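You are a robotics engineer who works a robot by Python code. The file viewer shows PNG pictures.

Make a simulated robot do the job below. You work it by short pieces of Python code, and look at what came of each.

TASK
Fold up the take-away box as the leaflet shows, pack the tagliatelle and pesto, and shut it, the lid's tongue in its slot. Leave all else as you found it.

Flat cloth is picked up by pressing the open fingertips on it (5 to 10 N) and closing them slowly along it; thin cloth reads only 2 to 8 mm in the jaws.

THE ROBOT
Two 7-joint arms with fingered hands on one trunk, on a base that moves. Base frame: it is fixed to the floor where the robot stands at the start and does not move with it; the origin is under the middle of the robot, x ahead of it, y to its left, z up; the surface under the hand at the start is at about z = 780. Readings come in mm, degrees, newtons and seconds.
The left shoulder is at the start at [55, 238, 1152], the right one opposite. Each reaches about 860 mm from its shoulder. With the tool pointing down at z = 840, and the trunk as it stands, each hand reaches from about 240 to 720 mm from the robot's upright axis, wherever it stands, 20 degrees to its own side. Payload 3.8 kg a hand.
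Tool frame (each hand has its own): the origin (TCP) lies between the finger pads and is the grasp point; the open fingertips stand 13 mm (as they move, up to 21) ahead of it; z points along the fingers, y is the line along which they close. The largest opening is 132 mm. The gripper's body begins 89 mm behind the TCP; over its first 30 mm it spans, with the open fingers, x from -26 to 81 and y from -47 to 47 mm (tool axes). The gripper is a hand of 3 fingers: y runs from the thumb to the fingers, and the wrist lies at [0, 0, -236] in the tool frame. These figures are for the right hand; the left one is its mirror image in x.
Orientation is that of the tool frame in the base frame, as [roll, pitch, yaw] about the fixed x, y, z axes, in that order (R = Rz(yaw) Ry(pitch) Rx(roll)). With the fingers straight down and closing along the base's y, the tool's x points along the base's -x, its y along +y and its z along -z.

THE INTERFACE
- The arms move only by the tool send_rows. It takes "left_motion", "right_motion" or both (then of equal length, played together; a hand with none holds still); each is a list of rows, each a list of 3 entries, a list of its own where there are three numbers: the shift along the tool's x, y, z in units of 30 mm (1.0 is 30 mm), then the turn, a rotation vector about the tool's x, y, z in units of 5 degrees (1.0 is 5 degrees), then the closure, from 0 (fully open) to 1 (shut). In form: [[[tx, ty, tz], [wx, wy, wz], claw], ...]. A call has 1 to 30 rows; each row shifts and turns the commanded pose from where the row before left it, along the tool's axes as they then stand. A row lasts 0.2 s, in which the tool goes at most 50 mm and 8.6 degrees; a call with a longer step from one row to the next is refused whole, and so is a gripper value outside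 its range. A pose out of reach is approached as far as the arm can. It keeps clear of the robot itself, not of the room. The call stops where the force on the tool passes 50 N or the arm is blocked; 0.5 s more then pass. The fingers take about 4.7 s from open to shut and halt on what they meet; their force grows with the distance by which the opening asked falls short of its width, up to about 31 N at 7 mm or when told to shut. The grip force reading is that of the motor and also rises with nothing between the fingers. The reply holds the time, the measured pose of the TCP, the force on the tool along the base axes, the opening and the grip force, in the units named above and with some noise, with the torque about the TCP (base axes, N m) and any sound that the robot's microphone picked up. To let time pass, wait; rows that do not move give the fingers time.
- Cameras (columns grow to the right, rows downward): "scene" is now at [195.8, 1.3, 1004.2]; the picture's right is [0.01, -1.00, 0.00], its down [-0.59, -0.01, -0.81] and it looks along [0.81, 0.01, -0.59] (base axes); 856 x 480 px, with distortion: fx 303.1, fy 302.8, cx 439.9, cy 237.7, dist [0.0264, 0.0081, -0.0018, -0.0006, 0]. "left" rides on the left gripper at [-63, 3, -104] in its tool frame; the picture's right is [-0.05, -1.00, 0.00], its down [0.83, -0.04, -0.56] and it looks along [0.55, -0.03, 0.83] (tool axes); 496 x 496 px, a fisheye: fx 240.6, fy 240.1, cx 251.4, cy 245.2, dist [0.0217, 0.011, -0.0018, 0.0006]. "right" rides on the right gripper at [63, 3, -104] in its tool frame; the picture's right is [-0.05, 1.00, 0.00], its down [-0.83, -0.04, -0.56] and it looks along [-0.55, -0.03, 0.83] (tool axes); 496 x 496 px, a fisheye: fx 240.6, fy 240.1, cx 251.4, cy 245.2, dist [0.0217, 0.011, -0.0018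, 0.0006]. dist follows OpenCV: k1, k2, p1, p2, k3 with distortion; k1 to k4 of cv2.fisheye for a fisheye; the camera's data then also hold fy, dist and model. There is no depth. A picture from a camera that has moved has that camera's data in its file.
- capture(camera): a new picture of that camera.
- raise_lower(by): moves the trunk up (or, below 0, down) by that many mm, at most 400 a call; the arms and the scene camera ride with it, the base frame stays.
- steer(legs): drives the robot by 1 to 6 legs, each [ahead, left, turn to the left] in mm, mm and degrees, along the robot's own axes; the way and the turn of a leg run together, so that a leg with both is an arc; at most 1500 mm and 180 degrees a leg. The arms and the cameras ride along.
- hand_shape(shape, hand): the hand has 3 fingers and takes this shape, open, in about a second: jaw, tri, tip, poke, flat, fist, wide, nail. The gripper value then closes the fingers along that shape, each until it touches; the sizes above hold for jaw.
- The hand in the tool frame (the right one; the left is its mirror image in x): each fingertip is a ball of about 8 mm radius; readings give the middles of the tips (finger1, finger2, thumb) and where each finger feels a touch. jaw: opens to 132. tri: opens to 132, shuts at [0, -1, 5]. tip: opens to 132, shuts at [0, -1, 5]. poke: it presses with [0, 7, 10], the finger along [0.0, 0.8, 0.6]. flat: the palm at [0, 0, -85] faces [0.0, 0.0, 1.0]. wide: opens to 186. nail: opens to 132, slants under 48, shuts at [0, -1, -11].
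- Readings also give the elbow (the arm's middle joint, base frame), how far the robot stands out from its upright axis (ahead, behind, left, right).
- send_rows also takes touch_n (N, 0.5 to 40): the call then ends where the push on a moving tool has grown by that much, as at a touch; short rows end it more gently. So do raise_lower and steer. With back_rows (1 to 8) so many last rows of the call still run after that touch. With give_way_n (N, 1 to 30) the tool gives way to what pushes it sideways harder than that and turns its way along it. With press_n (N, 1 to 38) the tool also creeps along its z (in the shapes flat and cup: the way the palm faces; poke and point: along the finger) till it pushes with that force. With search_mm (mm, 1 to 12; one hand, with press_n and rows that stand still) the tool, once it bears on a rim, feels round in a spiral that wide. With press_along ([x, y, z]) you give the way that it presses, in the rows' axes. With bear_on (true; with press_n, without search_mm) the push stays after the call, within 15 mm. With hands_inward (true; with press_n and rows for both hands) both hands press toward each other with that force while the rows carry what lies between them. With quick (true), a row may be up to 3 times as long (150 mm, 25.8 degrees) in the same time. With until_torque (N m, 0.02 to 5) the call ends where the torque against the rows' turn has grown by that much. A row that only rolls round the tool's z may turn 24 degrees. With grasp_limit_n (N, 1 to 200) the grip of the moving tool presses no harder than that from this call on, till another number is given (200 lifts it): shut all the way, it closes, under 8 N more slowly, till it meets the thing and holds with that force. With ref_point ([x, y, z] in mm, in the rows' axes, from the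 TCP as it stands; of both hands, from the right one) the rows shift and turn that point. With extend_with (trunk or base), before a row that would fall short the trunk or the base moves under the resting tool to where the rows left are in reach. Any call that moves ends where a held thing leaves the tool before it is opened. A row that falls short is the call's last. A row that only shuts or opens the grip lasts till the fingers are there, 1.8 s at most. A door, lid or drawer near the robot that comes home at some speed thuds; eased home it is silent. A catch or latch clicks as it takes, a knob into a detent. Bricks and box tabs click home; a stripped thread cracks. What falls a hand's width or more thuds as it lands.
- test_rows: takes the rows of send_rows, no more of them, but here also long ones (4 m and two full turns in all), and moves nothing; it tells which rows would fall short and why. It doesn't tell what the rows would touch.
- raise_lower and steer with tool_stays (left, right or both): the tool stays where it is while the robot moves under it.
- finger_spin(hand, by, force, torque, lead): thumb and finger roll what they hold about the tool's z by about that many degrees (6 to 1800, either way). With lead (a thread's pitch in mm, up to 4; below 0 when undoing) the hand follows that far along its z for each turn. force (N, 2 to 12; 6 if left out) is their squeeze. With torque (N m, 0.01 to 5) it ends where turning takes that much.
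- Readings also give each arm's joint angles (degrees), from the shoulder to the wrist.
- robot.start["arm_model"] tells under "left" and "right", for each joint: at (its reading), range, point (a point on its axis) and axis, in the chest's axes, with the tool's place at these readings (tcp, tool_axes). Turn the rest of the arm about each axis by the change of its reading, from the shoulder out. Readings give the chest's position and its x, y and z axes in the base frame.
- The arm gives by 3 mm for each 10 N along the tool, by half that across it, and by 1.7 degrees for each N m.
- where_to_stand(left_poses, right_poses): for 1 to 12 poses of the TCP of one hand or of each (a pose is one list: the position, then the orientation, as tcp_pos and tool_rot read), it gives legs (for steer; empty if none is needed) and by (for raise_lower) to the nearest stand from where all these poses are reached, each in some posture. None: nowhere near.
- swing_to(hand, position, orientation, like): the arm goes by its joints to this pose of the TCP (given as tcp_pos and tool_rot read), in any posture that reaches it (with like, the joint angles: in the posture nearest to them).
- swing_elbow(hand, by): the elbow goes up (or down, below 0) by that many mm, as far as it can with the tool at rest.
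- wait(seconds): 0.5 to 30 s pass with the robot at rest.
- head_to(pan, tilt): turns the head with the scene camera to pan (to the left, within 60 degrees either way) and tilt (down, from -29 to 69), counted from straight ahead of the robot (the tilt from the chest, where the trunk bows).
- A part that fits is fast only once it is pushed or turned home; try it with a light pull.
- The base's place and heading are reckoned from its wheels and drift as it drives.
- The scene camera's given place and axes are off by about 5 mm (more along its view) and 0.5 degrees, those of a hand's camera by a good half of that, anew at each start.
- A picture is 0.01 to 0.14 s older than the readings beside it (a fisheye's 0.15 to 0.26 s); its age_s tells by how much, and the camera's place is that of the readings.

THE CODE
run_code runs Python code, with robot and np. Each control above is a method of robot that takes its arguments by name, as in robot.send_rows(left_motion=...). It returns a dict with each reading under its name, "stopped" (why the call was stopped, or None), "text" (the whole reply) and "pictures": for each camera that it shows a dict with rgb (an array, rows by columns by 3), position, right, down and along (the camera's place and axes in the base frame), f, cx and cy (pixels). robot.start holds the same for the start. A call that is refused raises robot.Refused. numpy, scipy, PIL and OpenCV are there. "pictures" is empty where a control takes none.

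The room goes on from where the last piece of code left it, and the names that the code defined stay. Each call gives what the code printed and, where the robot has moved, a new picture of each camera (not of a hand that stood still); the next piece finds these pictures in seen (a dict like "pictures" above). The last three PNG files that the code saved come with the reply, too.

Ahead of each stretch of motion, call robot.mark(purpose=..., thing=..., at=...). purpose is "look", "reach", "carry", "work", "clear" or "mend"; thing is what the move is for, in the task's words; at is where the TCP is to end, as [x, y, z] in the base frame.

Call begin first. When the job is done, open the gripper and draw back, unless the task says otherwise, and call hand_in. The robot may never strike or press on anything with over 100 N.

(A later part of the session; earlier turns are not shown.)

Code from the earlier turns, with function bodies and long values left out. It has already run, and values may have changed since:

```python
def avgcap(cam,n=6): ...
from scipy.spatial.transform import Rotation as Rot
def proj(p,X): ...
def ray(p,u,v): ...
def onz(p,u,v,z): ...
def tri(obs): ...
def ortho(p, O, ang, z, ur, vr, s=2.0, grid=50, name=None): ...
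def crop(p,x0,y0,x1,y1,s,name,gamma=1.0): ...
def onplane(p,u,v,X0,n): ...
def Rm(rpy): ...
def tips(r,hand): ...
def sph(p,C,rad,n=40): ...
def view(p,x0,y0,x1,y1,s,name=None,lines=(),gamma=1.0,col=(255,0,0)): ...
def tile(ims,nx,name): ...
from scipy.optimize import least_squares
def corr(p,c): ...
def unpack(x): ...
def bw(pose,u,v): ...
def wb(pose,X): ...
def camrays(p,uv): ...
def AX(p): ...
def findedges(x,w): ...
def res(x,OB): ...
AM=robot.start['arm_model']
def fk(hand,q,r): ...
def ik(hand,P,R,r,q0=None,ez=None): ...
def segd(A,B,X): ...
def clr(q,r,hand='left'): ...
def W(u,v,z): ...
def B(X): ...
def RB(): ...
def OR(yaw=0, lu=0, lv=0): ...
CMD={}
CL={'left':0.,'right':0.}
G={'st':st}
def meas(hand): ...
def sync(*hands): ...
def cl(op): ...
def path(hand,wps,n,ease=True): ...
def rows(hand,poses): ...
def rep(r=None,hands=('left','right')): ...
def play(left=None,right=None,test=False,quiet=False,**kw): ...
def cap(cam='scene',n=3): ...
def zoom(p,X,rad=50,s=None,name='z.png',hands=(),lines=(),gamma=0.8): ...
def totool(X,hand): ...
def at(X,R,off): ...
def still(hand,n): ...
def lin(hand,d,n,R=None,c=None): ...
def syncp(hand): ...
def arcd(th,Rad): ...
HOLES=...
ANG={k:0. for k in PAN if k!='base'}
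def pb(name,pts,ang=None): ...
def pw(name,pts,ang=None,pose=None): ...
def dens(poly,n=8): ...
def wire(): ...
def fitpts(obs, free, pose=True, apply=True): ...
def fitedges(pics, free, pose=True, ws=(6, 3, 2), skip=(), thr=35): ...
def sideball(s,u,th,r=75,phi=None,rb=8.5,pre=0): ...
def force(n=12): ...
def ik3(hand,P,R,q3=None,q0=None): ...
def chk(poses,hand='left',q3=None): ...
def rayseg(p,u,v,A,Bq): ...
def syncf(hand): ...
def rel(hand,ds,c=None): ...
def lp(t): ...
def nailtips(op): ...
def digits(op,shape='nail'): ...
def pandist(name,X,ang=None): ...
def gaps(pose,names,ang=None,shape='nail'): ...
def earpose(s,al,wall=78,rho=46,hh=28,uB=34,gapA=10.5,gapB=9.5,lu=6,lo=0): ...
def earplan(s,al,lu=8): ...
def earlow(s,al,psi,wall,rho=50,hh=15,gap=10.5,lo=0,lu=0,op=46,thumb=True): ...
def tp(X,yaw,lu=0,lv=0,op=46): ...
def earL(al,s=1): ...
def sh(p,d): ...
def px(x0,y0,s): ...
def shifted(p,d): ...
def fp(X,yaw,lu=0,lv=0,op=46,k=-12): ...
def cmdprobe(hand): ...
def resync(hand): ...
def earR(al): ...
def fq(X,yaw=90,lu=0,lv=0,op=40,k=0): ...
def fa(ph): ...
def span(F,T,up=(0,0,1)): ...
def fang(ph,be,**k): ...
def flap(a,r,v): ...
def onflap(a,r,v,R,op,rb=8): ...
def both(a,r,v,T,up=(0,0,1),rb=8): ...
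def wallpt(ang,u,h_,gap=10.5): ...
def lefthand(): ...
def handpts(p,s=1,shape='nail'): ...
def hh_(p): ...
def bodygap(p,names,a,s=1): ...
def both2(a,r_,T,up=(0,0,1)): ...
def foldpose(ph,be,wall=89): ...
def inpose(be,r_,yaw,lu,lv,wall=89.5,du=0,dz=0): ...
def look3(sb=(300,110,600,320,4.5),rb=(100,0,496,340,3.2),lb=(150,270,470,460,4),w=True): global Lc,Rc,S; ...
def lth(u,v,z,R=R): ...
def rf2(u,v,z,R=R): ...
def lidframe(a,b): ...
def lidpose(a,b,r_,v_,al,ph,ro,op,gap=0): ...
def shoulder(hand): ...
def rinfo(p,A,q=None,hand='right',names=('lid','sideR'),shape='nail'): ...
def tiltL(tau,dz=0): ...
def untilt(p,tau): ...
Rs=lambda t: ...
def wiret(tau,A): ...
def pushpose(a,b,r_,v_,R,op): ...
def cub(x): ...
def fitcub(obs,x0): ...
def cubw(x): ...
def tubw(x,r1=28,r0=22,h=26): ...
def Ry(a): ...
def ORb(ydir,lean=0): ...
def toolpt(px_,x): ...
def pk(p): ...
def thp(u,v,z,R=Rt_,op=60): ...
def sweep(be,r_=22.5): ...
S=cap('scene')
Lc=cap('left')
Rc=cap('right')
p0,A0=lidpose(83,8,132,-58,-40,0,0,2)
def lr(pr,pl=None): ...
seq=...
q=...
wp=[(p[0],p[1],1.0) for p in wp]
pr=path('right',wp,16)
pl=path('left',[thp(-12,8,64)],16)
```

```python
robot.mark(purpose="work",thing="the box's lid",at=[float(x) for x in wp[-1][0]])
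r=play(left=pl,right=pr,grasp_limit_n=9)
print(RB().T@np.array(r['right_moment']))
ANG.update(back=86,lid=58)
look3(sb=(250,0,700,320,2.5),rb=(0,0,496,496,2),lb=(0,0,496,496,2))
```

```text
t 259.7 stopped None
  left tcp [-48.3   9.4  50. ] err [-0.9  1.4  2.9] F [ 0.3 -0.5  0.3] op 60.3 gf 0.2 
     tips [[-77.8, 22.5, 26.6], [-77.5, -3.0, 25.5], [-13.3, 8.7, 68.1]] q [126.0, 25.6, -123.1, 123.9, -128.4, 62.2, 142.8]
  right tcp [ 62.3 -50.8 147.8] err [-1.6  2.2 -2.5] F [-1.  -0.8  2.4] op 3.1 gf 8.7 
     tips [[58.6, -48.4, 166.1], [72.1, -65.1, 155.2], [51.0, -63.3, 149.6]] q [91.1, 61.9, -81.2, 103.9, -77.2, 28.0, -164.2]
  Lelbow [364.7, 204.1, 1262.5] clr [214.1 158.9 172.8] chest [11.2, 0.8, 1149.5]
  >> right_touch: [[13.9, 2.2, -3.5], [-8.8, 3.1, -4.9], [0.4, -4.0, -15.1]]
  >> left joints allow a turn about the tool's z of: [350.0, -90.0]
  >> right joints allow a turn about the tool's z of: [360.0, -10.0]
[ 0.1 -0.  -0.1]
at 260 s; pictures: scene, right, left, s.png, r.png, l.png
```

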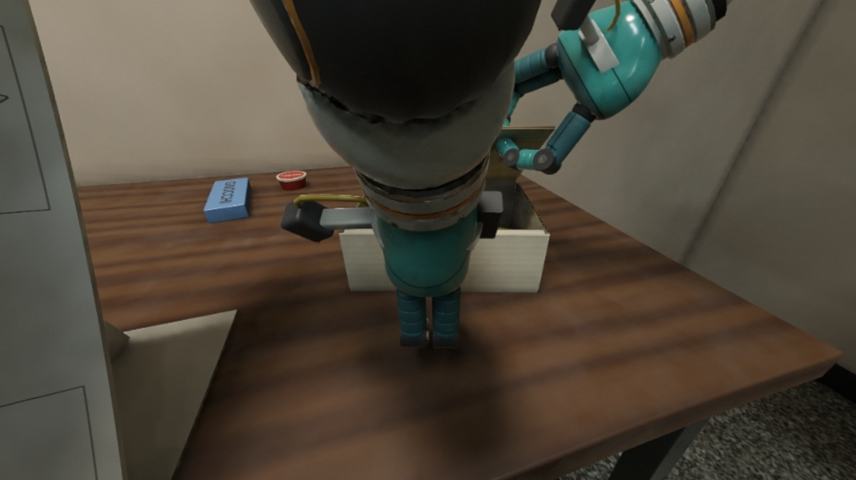

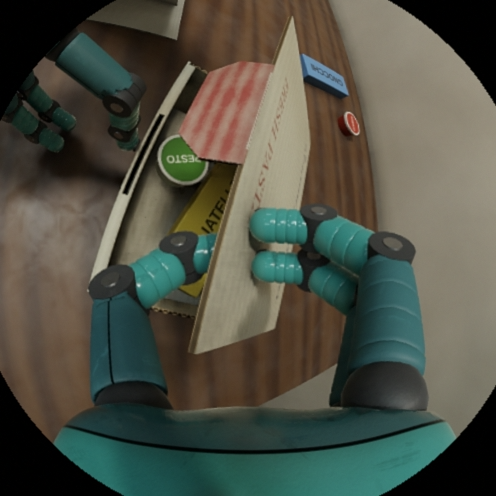

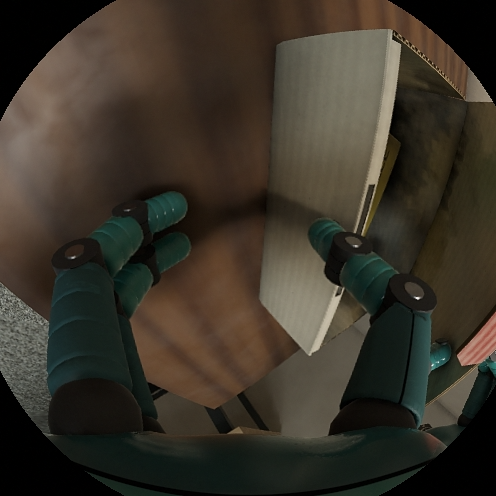

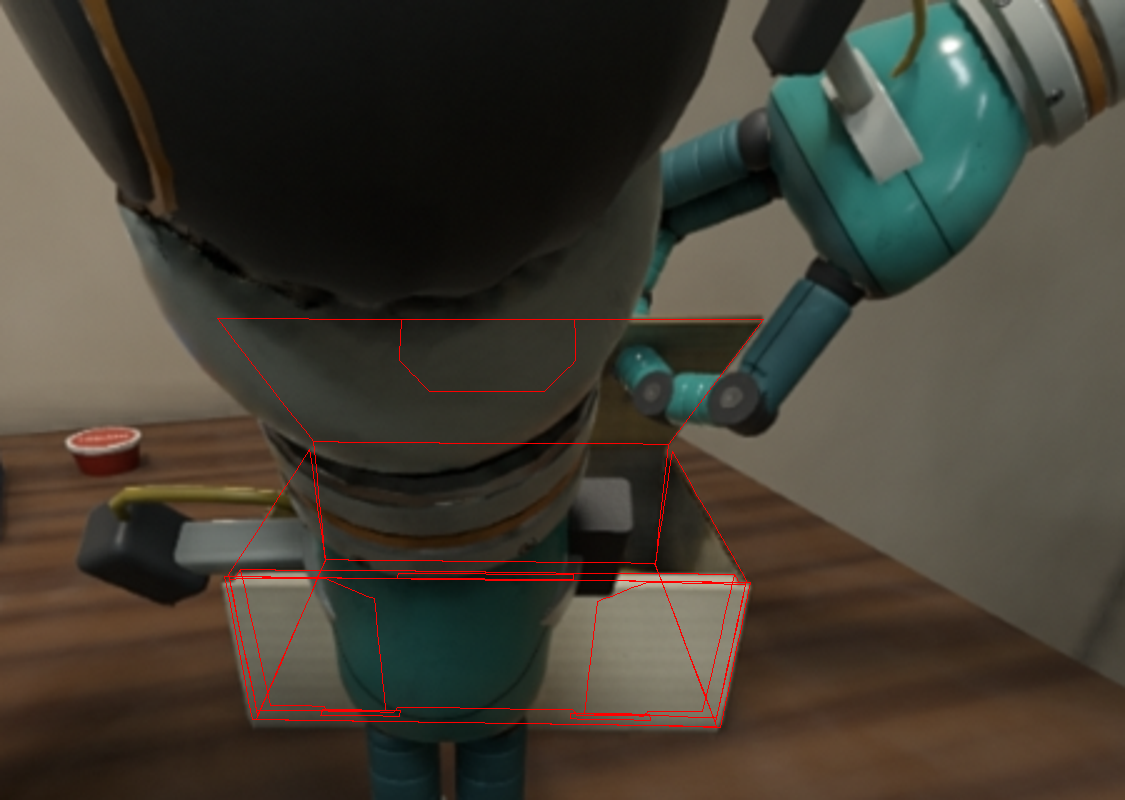

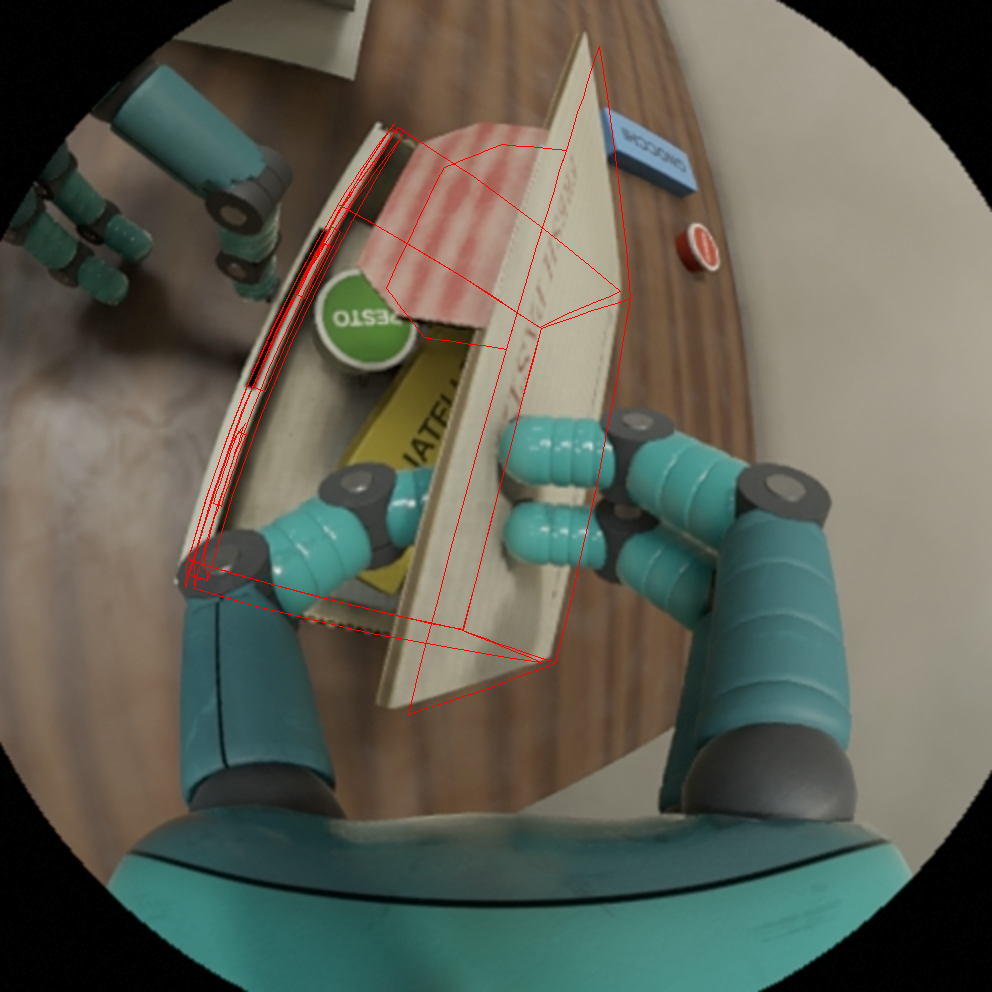

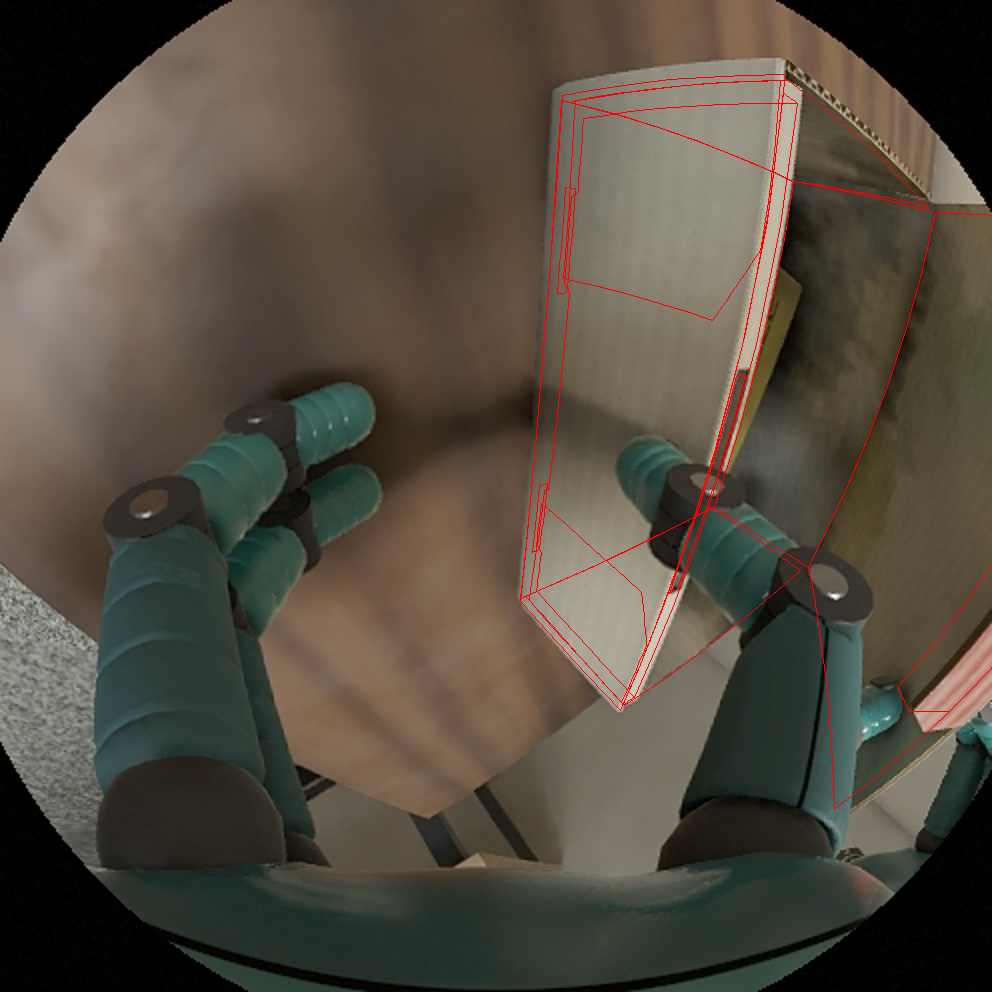

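```python
print(HOLES)
view(Rc,80,0,330,220,5,'r.png',(),gamma=0.8)
view(Rc,80,170,330,370,5,'r2.png',(),gamma=0.8)
view(Lc,290,10,496,430,3,'l.png',(),gamma=0.55)
```

```text
[('base', [(5.5, 40), (9.8, 40), (9.8, 77), (5.5, 77)]), ('base', [(5.5, -40), (9.8, -40), (9.8, -77), (5.5, -77)]), ('spine', [(-75, -36.5), (-79.3, -36.5), (-79.3, 36.5), (-75, 36.5)])]
at 260 s; pictures: r.png, r2.png, l.png
```

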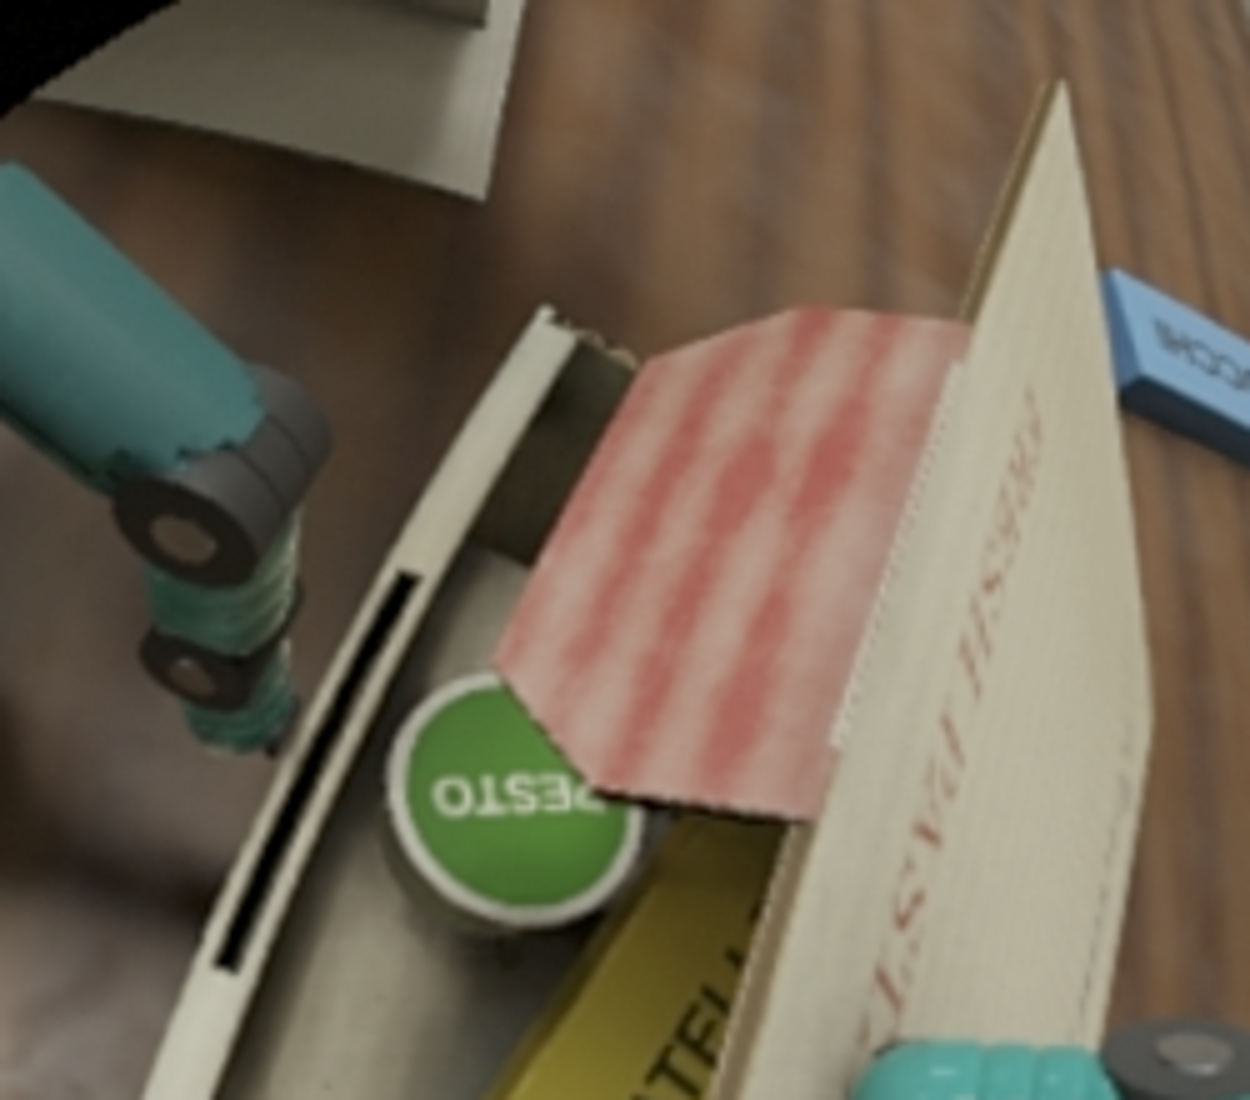

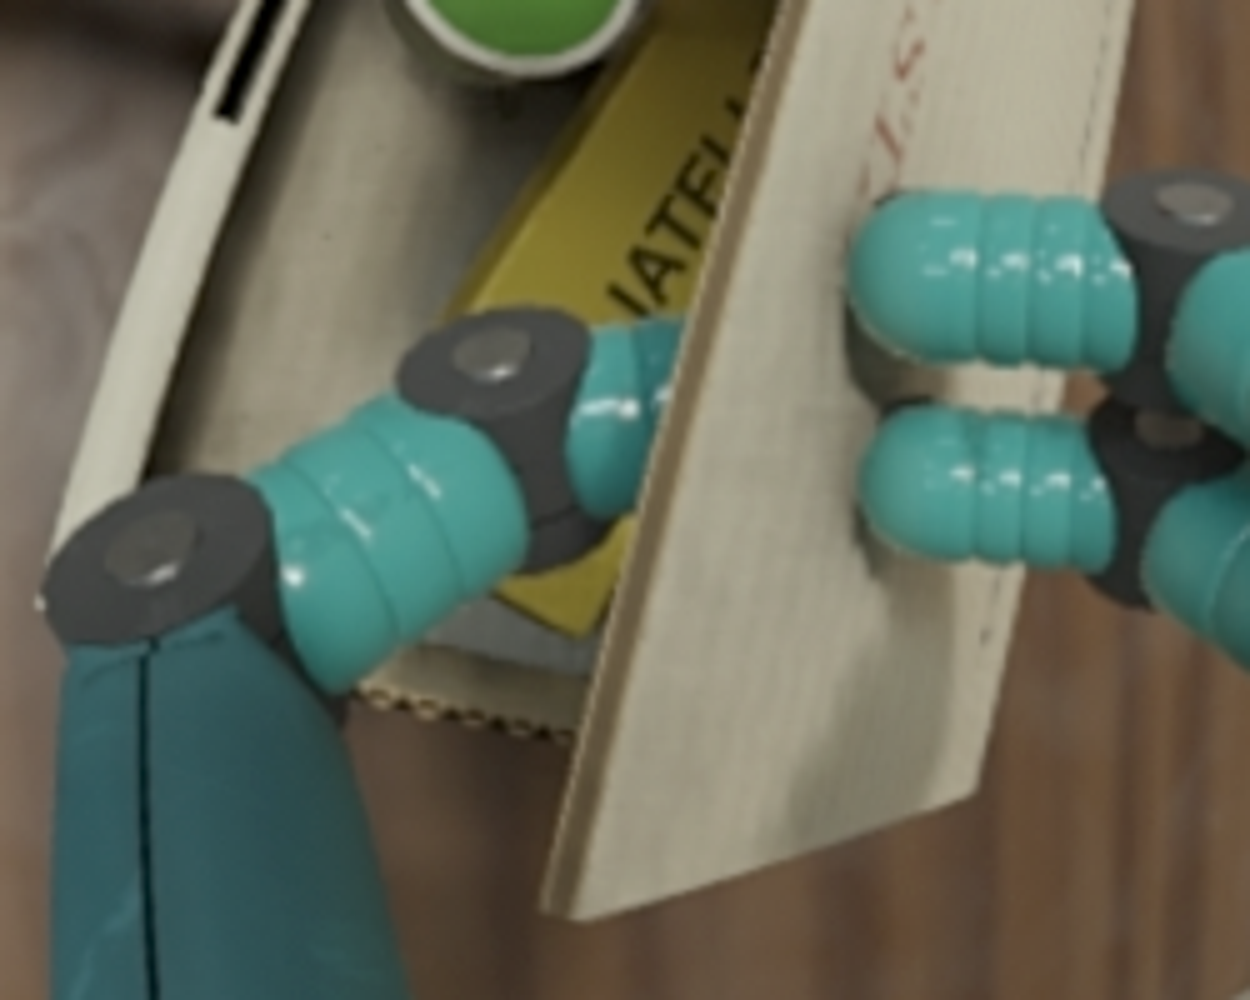

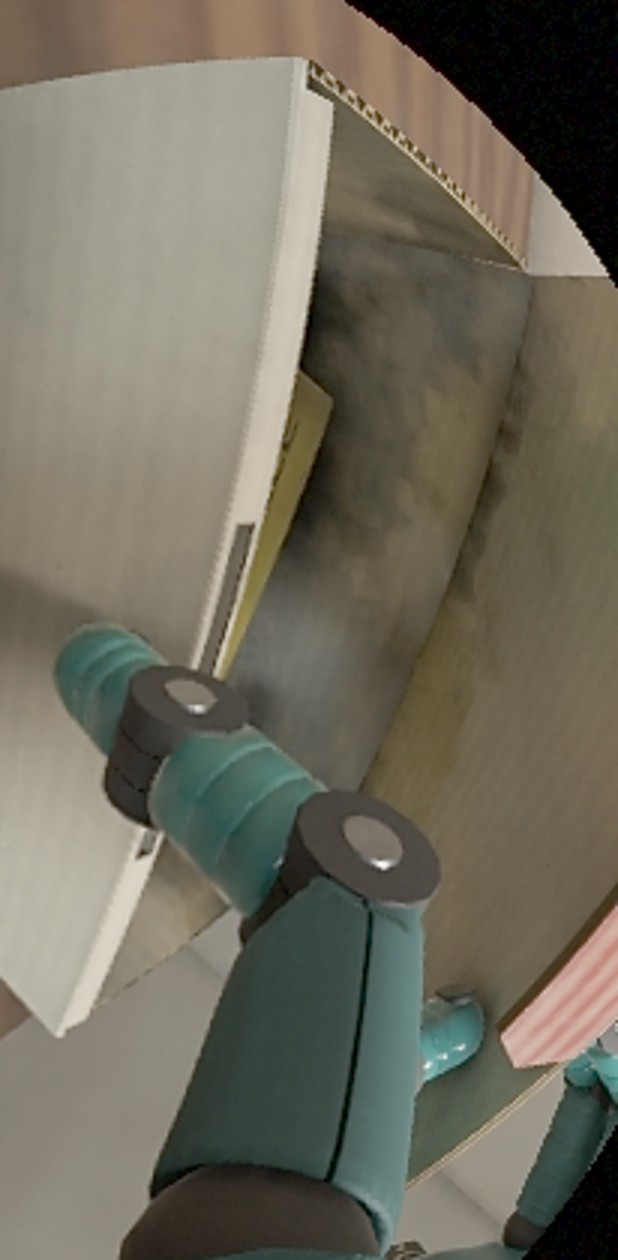

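```python
a_=px(80,0,5); b_=px(80,170,5); l_=px(290,10,3); s_=px(250,0,2.5)
def lidmodel(x):
    hu,hz,el,tb,Ll,dv=x
    t=np.array([-np.cos(np.radians(el)),0,np.sin(np.radians(el))]); e2=np.radians(el-tb); t2=np.array([-np.cos(e2),0,np.sin(e2)])
    H=np.array([hu,dv,hz]); V=np.array([0,1.,0])
    return (lambda r_,v_:H+t*(Ll if r_ is None else r_)+V*v_),(lambda s,v_:H+t*Ll+t2*s+V*v_)
def fitlid(obs,x0,prior=(0.05,0.5,0.01,0.02,0.3,0.3),slot0=(2.2,1.,77.)):
    def f(x):
        Lf,Tf=lidmodel(x[:6]); out=[]
        for p,k,a,b,uv in obs:
            X=Lf(a,b) if k=='L' else Tf(a,b) if k=='T' else np.array([x[6]+a,x[7]+b,x[8]])
            out.append(np.ravel(proj(p,W(*X)))-uv)
        return np.r_[np.concatenate(out),np.array(prior)*(x[:6]-x0),np.array([.1,.1,1.])*(x[6:]-slot0)]
    s=least_squares(f,np.r_[x0,slot0],loss='soft_l1'); Lf,Tf=lidmodel(s.x[:6])
    print('hu,hz,el,tb,Ll,dv | slot',s.x.round(1),'tip',Tf(32,0).round(1),'edge',Lf(None,0).round(1),'\nres',s.fun[:-9].round(1).tolist()); return s.x
obs=[(Rc,'L',None,106.7,a_(1060,78)),(Rc,'L',None,-106.7,b_(578,922)),(Rc,'L',0,-106.7,b_(977,792)),(Rc,'L',0,106.7,a_(1152,712)),
(Rc,'T',0,34,a_(972,324)),(Rc,'T',0,-34,a_(815,820)),(Rc,'T',32,22,a_(645,360)),(Rc,'T',32,-22,a_(494,665)),
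(Rc,'S',0,36.5,a_(410,572)),(Rc,'S',0,-36.5,a_(226,970)),(Lc,'S',0,36.5,l_(247,523)),(Lc,'S',0,-36.5,l_(143,856)),(Lc,'T',32,-22,l_(500,1030)),(Lc,'L',0,106.7,l_(532,275)),(S,'L',None,-106.7,s_(762,318))]
xf=fitlid(obs,np.array([169,78,36,80,161,0.5]))
xf=fitlid(obs[:10],np.array([169,78,36,80,161,0.5]))
```

```text
hu,hz,el,tb,Ll,dv | slot [159.3  78.4  36.7  77.  156.7   1.2   3.7   0.9  76.5] tip [  9.2   1.2 151.2] edge [ 33.6   1.2 171.9] 
res [2.4, 0.3, -6.3, -1.0, -3.6, 1.2, 0.7, 1.5, 1.6, 0.5, -0.4, -0.4, 3.2, -0.0, 1.5, -1.6, 6.1, -1.2, 4.4, -0.9, -1.0, 2.2, -0.6, 0.3, -8.2, 0.2, -0.1, 2.3, 1.6, 0.6]
hu,hz,el,tb,Ll,dv | slot [160.2  78.3  36.4  77.  157.6   0.9   0.6  -1.5  76.5] tip [  8.9   0.9 151. ] edge [ 33.2   0.9 171.8] 
res [1.9, 0.2, -7.6, -0.3, -3.0, 1.6, 1.1, 2.2, 0.9, 0.5, -1.5, -0.1, 2.4, 0.3, 0.5, -1.1, 1.7, -0.8, -0.8, 0.5]
at 260 s; pictures: none, as the robot has not moved
```

```python
n=22; ops=np.minimum(1+5*np.arange(1,n+1),76)
kk=np.arange(1,n+1)
phs=np.interp(kk,[0,4,9,15,20,22],[-22,-25,-34,-52,-63,-65]); els=np.interp(kk,[0,4,9,15,20,22],[36,35.5,33.5,27,19,17.5]); as_=np.interp(kk,[0,4,22],[86,85,84.5])
pr=[];q=None
for op,ph,el,a in zip(ops,phs,els,as_):
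    p,A=lidpose(a,180-a-el,132,-58,-40,ph,0,op); pr.append(p)
    if len(pr)%3==1: print(op,round(ph),round(el),end=' '); q=rinfo(p,A,q,names=('lid','sideR','front'))
print(lr(pr[-1]))
play(right=pr,test=True)
```

```text
6 -23 36 [ 63. -54. 149.] wrist [   3. -220.  305.] d 435 q [  90.   62.  -80.  102.  -73.   31. -168.] 0.0 tab 135 {'lid': ['0@0', '0@0', '3@0'], 'sideR': ['101@0', '84@0', '60@8'], 'front': ['102@0', '102@0', '60@8']} [26, 110, 111]
21 -25 36 [ 57. -56. 144.] wrist [   3. -220.  305.] d 436 q [  91.   62.  -80.  102.  -73.   33. -169.] 0.0 tab 127 {'lid': ['0@0', '0@0', '16@0'], 'sideR': ['101@0', '84@0', '53@4'], 'front': ['101@0', '102@0', '52@3']} [28, 108, 109]
36 -30 34 [ 49. -61. 138.] wrist [   9. -217.  311.] d 440 q [  92.   61.  -80.  101.  -71.   38. -171.] 0.0 tab 120 {'lid': ['0@0', '0@0', '27@0'], 'sideR': ['99@0', '82@0', '44@3'], 'front': ['98@0', '100@0', '42@3']} [31, 110, 110]
51 -37 32 [ 40. -68. 134.] wrist [  14. -212.  319.] d 445 q [  90.   60.  -76.  100.  -72.   47. -171.] 0.0 tab 117 {'lid': ['0@0', '0@0', '35@12'], 'sideR': ['96@0', '79@0', '39@3'], 'front': ['94@0', '96@0', '38@3']} [38, 113, 113]
66 -46 29 [ 30. -80. 135.] wrist [  21. -206.  335.] d 450 q [  89.   58.  -70.   98.  -75.   58. -171.] 0.0 tab 114 {'lid': ['0@0', '0@0', '38@1'], 'sideR': ['90@0', '74@0', '36@0'], 'front': ['86@0', '89@0', '35@0']} [54, 124, 124]
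76 -54 25 [ 23. -88. 134.] wrist [  25. -194.  345.] d 455 q [  90.   57.  -70.   97.  -76.   65. -171.] 0.0 tab 110 {'lid': ['0@0', '0@0', '39@2'], 'sideR': ['84@0', '68@0', '34@0'], 'front': ['77@0', '81@0', '32@0']} [65, 129, 129]
76 -61 21 [ 20. -90. 126.] wrist [  23. -178.  345.] d 454 q [  92.   55.  -72.   97.  -79.   68. -170.] 0.0 tab 104 {'lid': ['0@0', '0@0', '34@1'], 'sideR': ['76@0', '61@0', '31@0'], 'front': ['65@0', '71@0', '29@0']} [71, 125, 125]
76 -65 18 [ 17. -91. 121.] wrist [  21. -167.  344.] d 454 q [  94.   54.  -74.   97.  -80.   69. -169.] 0.0 tab 100 {'lid': ['0@0', '0@0', '32@0'], 'sideR': ['71@0', '56@0', '29@0'], 'front': ['57@0', '65@0', '27@0']} [74, 122, 121]
68.28656612034898
every row is in reach
right fingertips at the last pose, as now bent (base frame): [[486.0, -48.0, 917.0], [503.0, -64.0, 912.0], [482.0, -71.0, 911.0]]
at 260 s; pictures: scene
```

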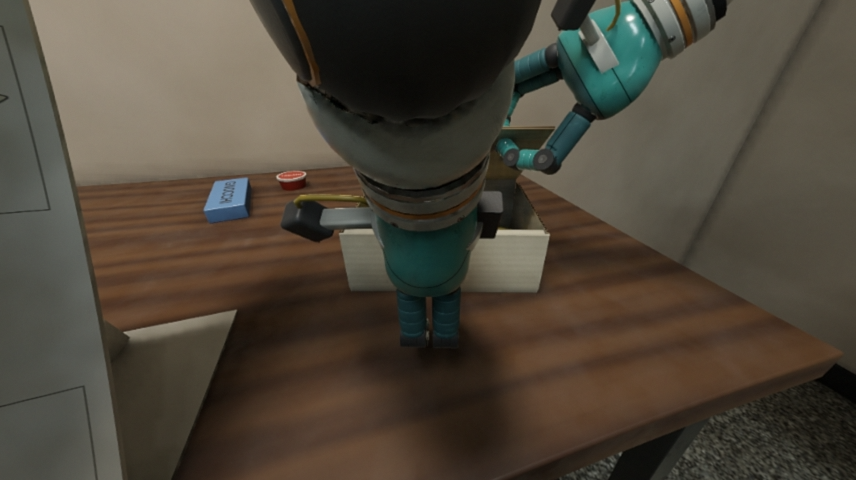

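```python
pr=[(p[0],p[1],min(p[2],cl(16))) for p in pr]
robot.mark(purpose="work",thing="the box's lid",at=[float(x) for x in pr[-1][0]])
r=play(right=pr)
ANG.update(back=87,lid=75.5,tongue=78)
S=cap('scene');Lc=cap('left');Rc=cap('right')
view(Rc,130,0,430,280,4.5,'r.png',(),gamma=0.8); view(Lc,270,120,496,400,4.5,'l.png',(),gamma=0.6); view(S,440,100,640,320,5,'s.png',wire())
```

```text
t 264.3 stopped None
  left tcp [-48.1   9.6  49.8] err [-0.7  1.6  2.7] F [-0.5 -0.1  0.5] op 60.3 gf 0.0 
     tips [[-77.6, 22.7, 26.4], [-77.2, -2.8, 25.3], [-13.1, 8.9, 67.9]] q [126.0, 25.6, -123.1, 123.9, -128.4, 62.2, 142.8]
  right tcp [ 15.2 -85.7 118.2] err [-2.2  5.2 -2.8] F [1.2 0.1 2.1] op 76.1 gf 0.1 
     tips [[38.6, -45.0, 126.6], [55.1, -60.0, 121.5], [-16.9, -116.6, 103.7]] q [103.3, 54.9, -88.4, 98.6, -74.2, 59.3, -168.7]
  Lelbow [364.7, 204.1, 1262.5] clr [213.7 158.4 172.5] chest [11.5, 1.1, 1149.4]
  >> right_touch: [[14.6, 45.7, 12.8], -, -]
  >> right joints allow a turn about the tool's z of: [360.0, 0.0]
at 264 s; pictures: scene, right, r.png, l.png, s.png
```

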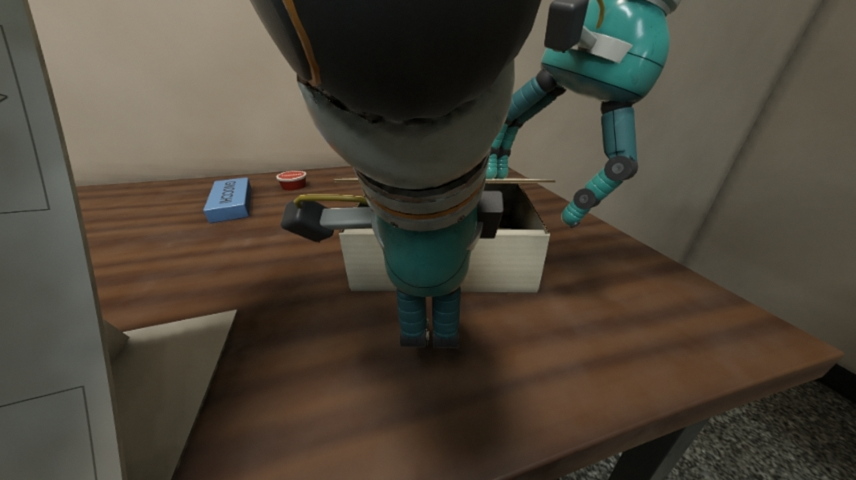

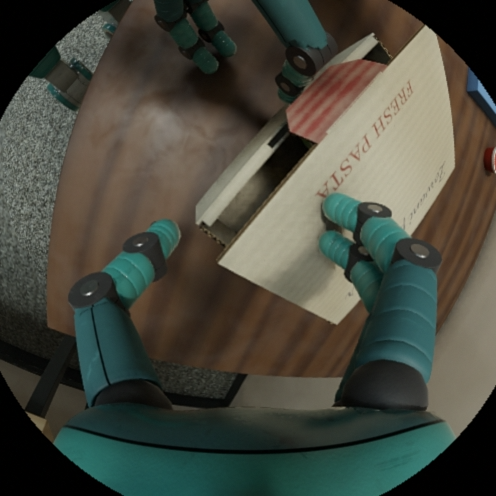

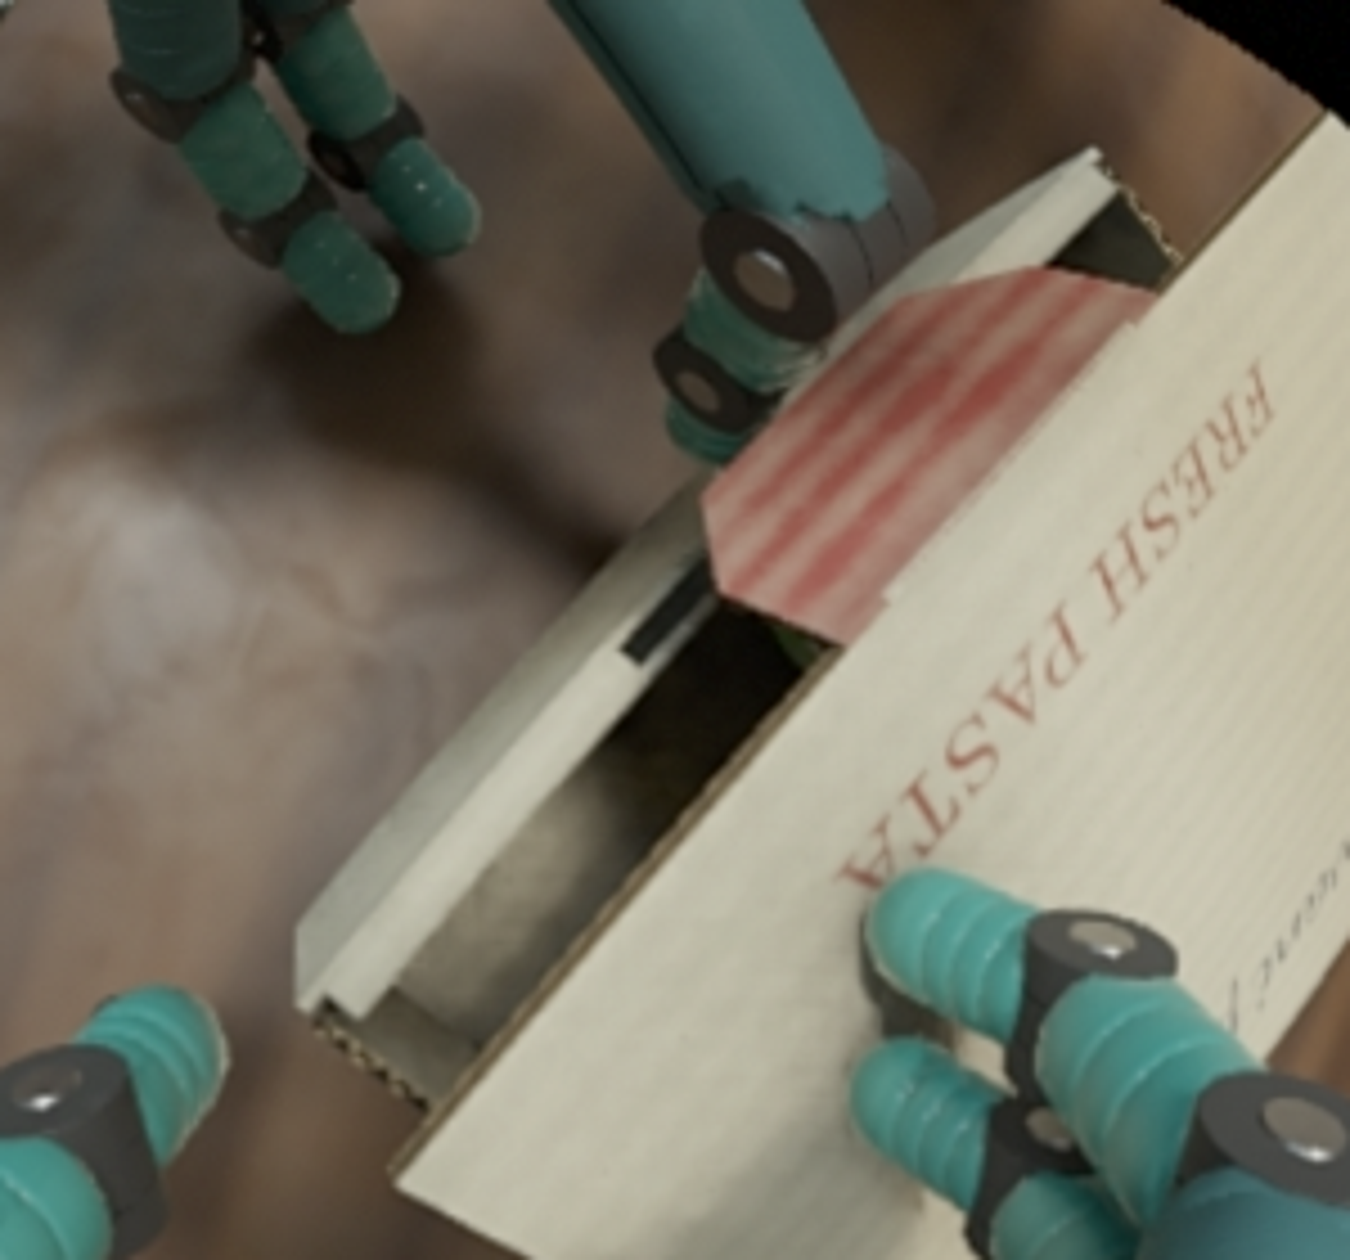

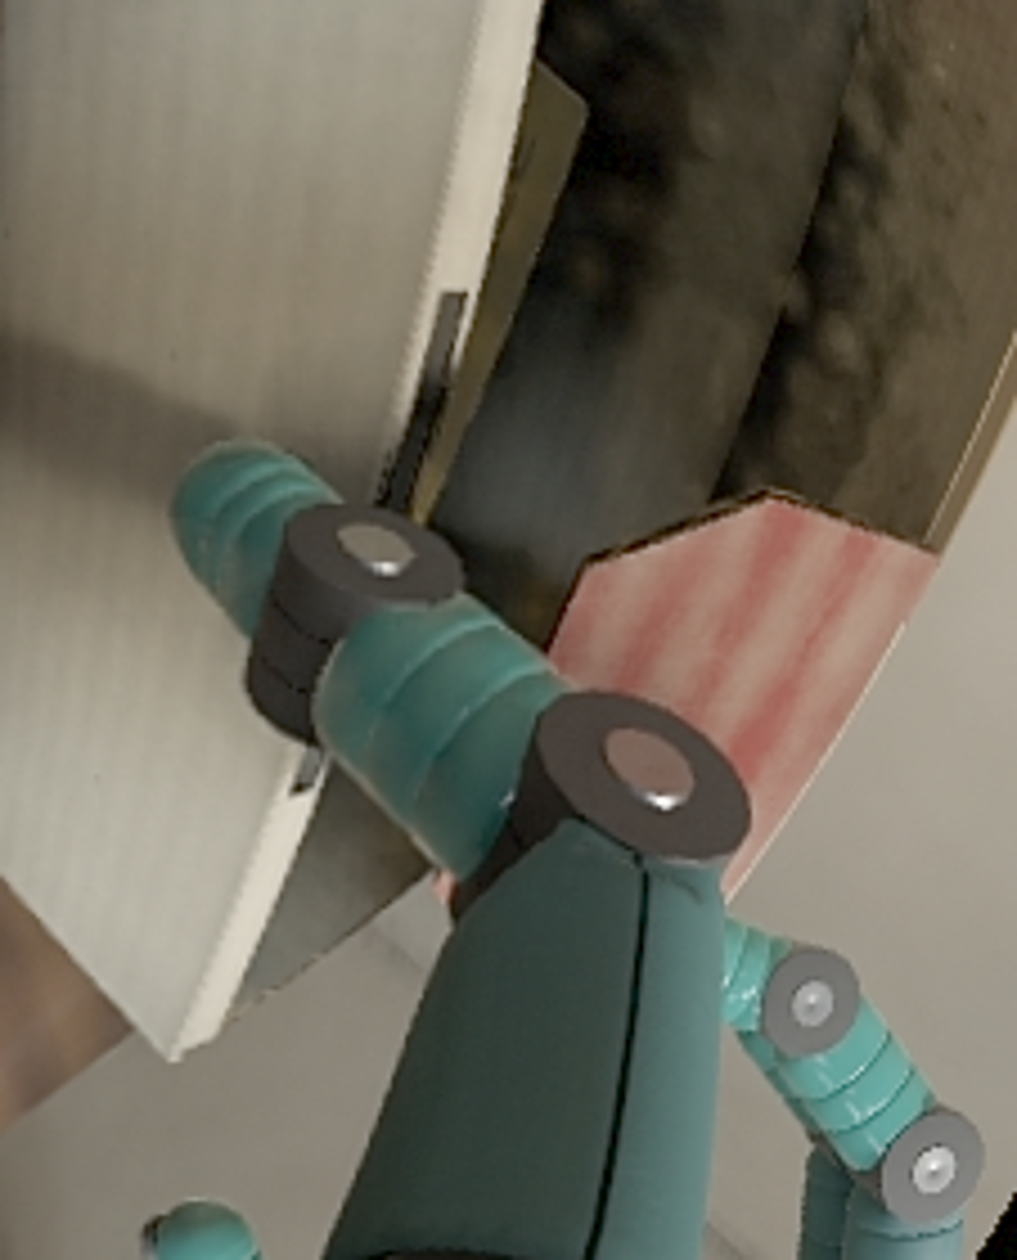

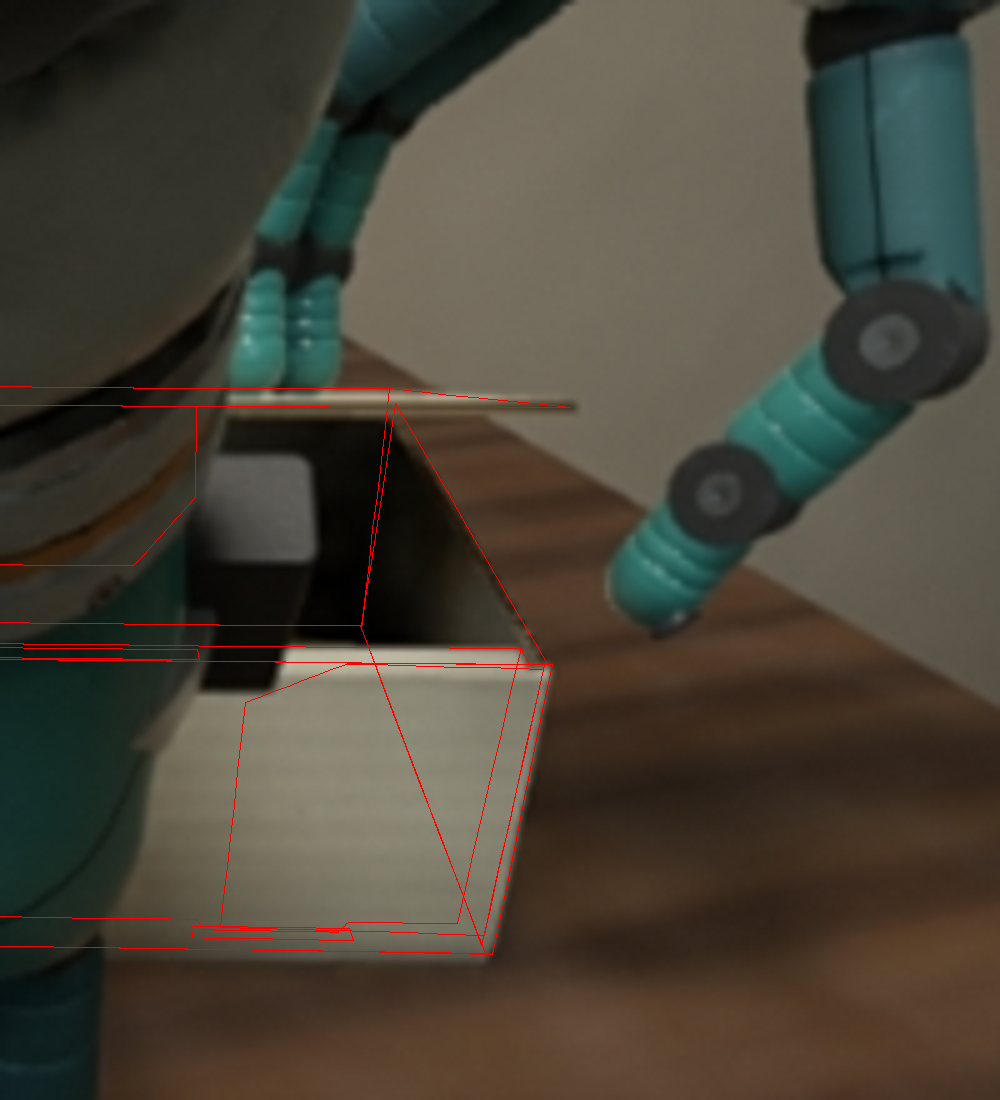

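```python
a_=px(130,0,4.5); l_=px(270,120,4.5)
def tri(ob,X0=(0,0,90)):
    s=least_squares(lambda X:np.concatenate([np.ravel(proj(p,W(*X)))-uv for p,uv in ob]),np.array(X0,float)); return s.x.round(1),s.fun.round(1)
print('camR',B(Rc['position']),'camL',B(Lc['position']))
print('slot -v end',tri([(Rc,a_(629,657)),(Lc,l_(299,791))]))
print('wall -v corner',tri([(Rc,a_(303,1006)),(Lc,l_(172,1062))]))
print('tongue tip +v',tri([(Rc,a_(897,297)),(Lc,l_(586,568))]))
print('tongue shoulder +v',tri([(Rc,a_(1035,264)),(Lc,l_(773,498))]))
print('tongue root +v',tri([(Rc,a_(1160,293)),(Lc,l_(942,557))]))
view(Lc,330,0,496,130,7,'l.png',(),gamma=0.6); view(Rc,300,150,496,350,5,'r.png',wire(),gamma=0.8)
```

```text
camR [-29.5 -76.1 231.3] camL [-101.3   69.6  131.9]
slot -v end (array([  0.5, -35.3,  76.1]), array([ 3.6,  0.3, -3. ,  1.8]))
wall -v corner (array([  -3.4, -106. ,   75.9]), array([ 2. ,  0.4, -2. ,  1.6]))
tongue tip +v (array([-12. ,  23.6, 104. ]), array([ 5.9, -1.2, -3.8,  1.5]))
tongue shoulder +v (array([ -5.2,  36. , 116.1]), array([ 4.8, -1.7, -3.3,  1. ]))
tongue root +v (array([  4.5,  36. , 131.3]), array([ 4.6, -2.1, -3.7,  0.7]))
at 264 s; pictures: l.png, r.png
```

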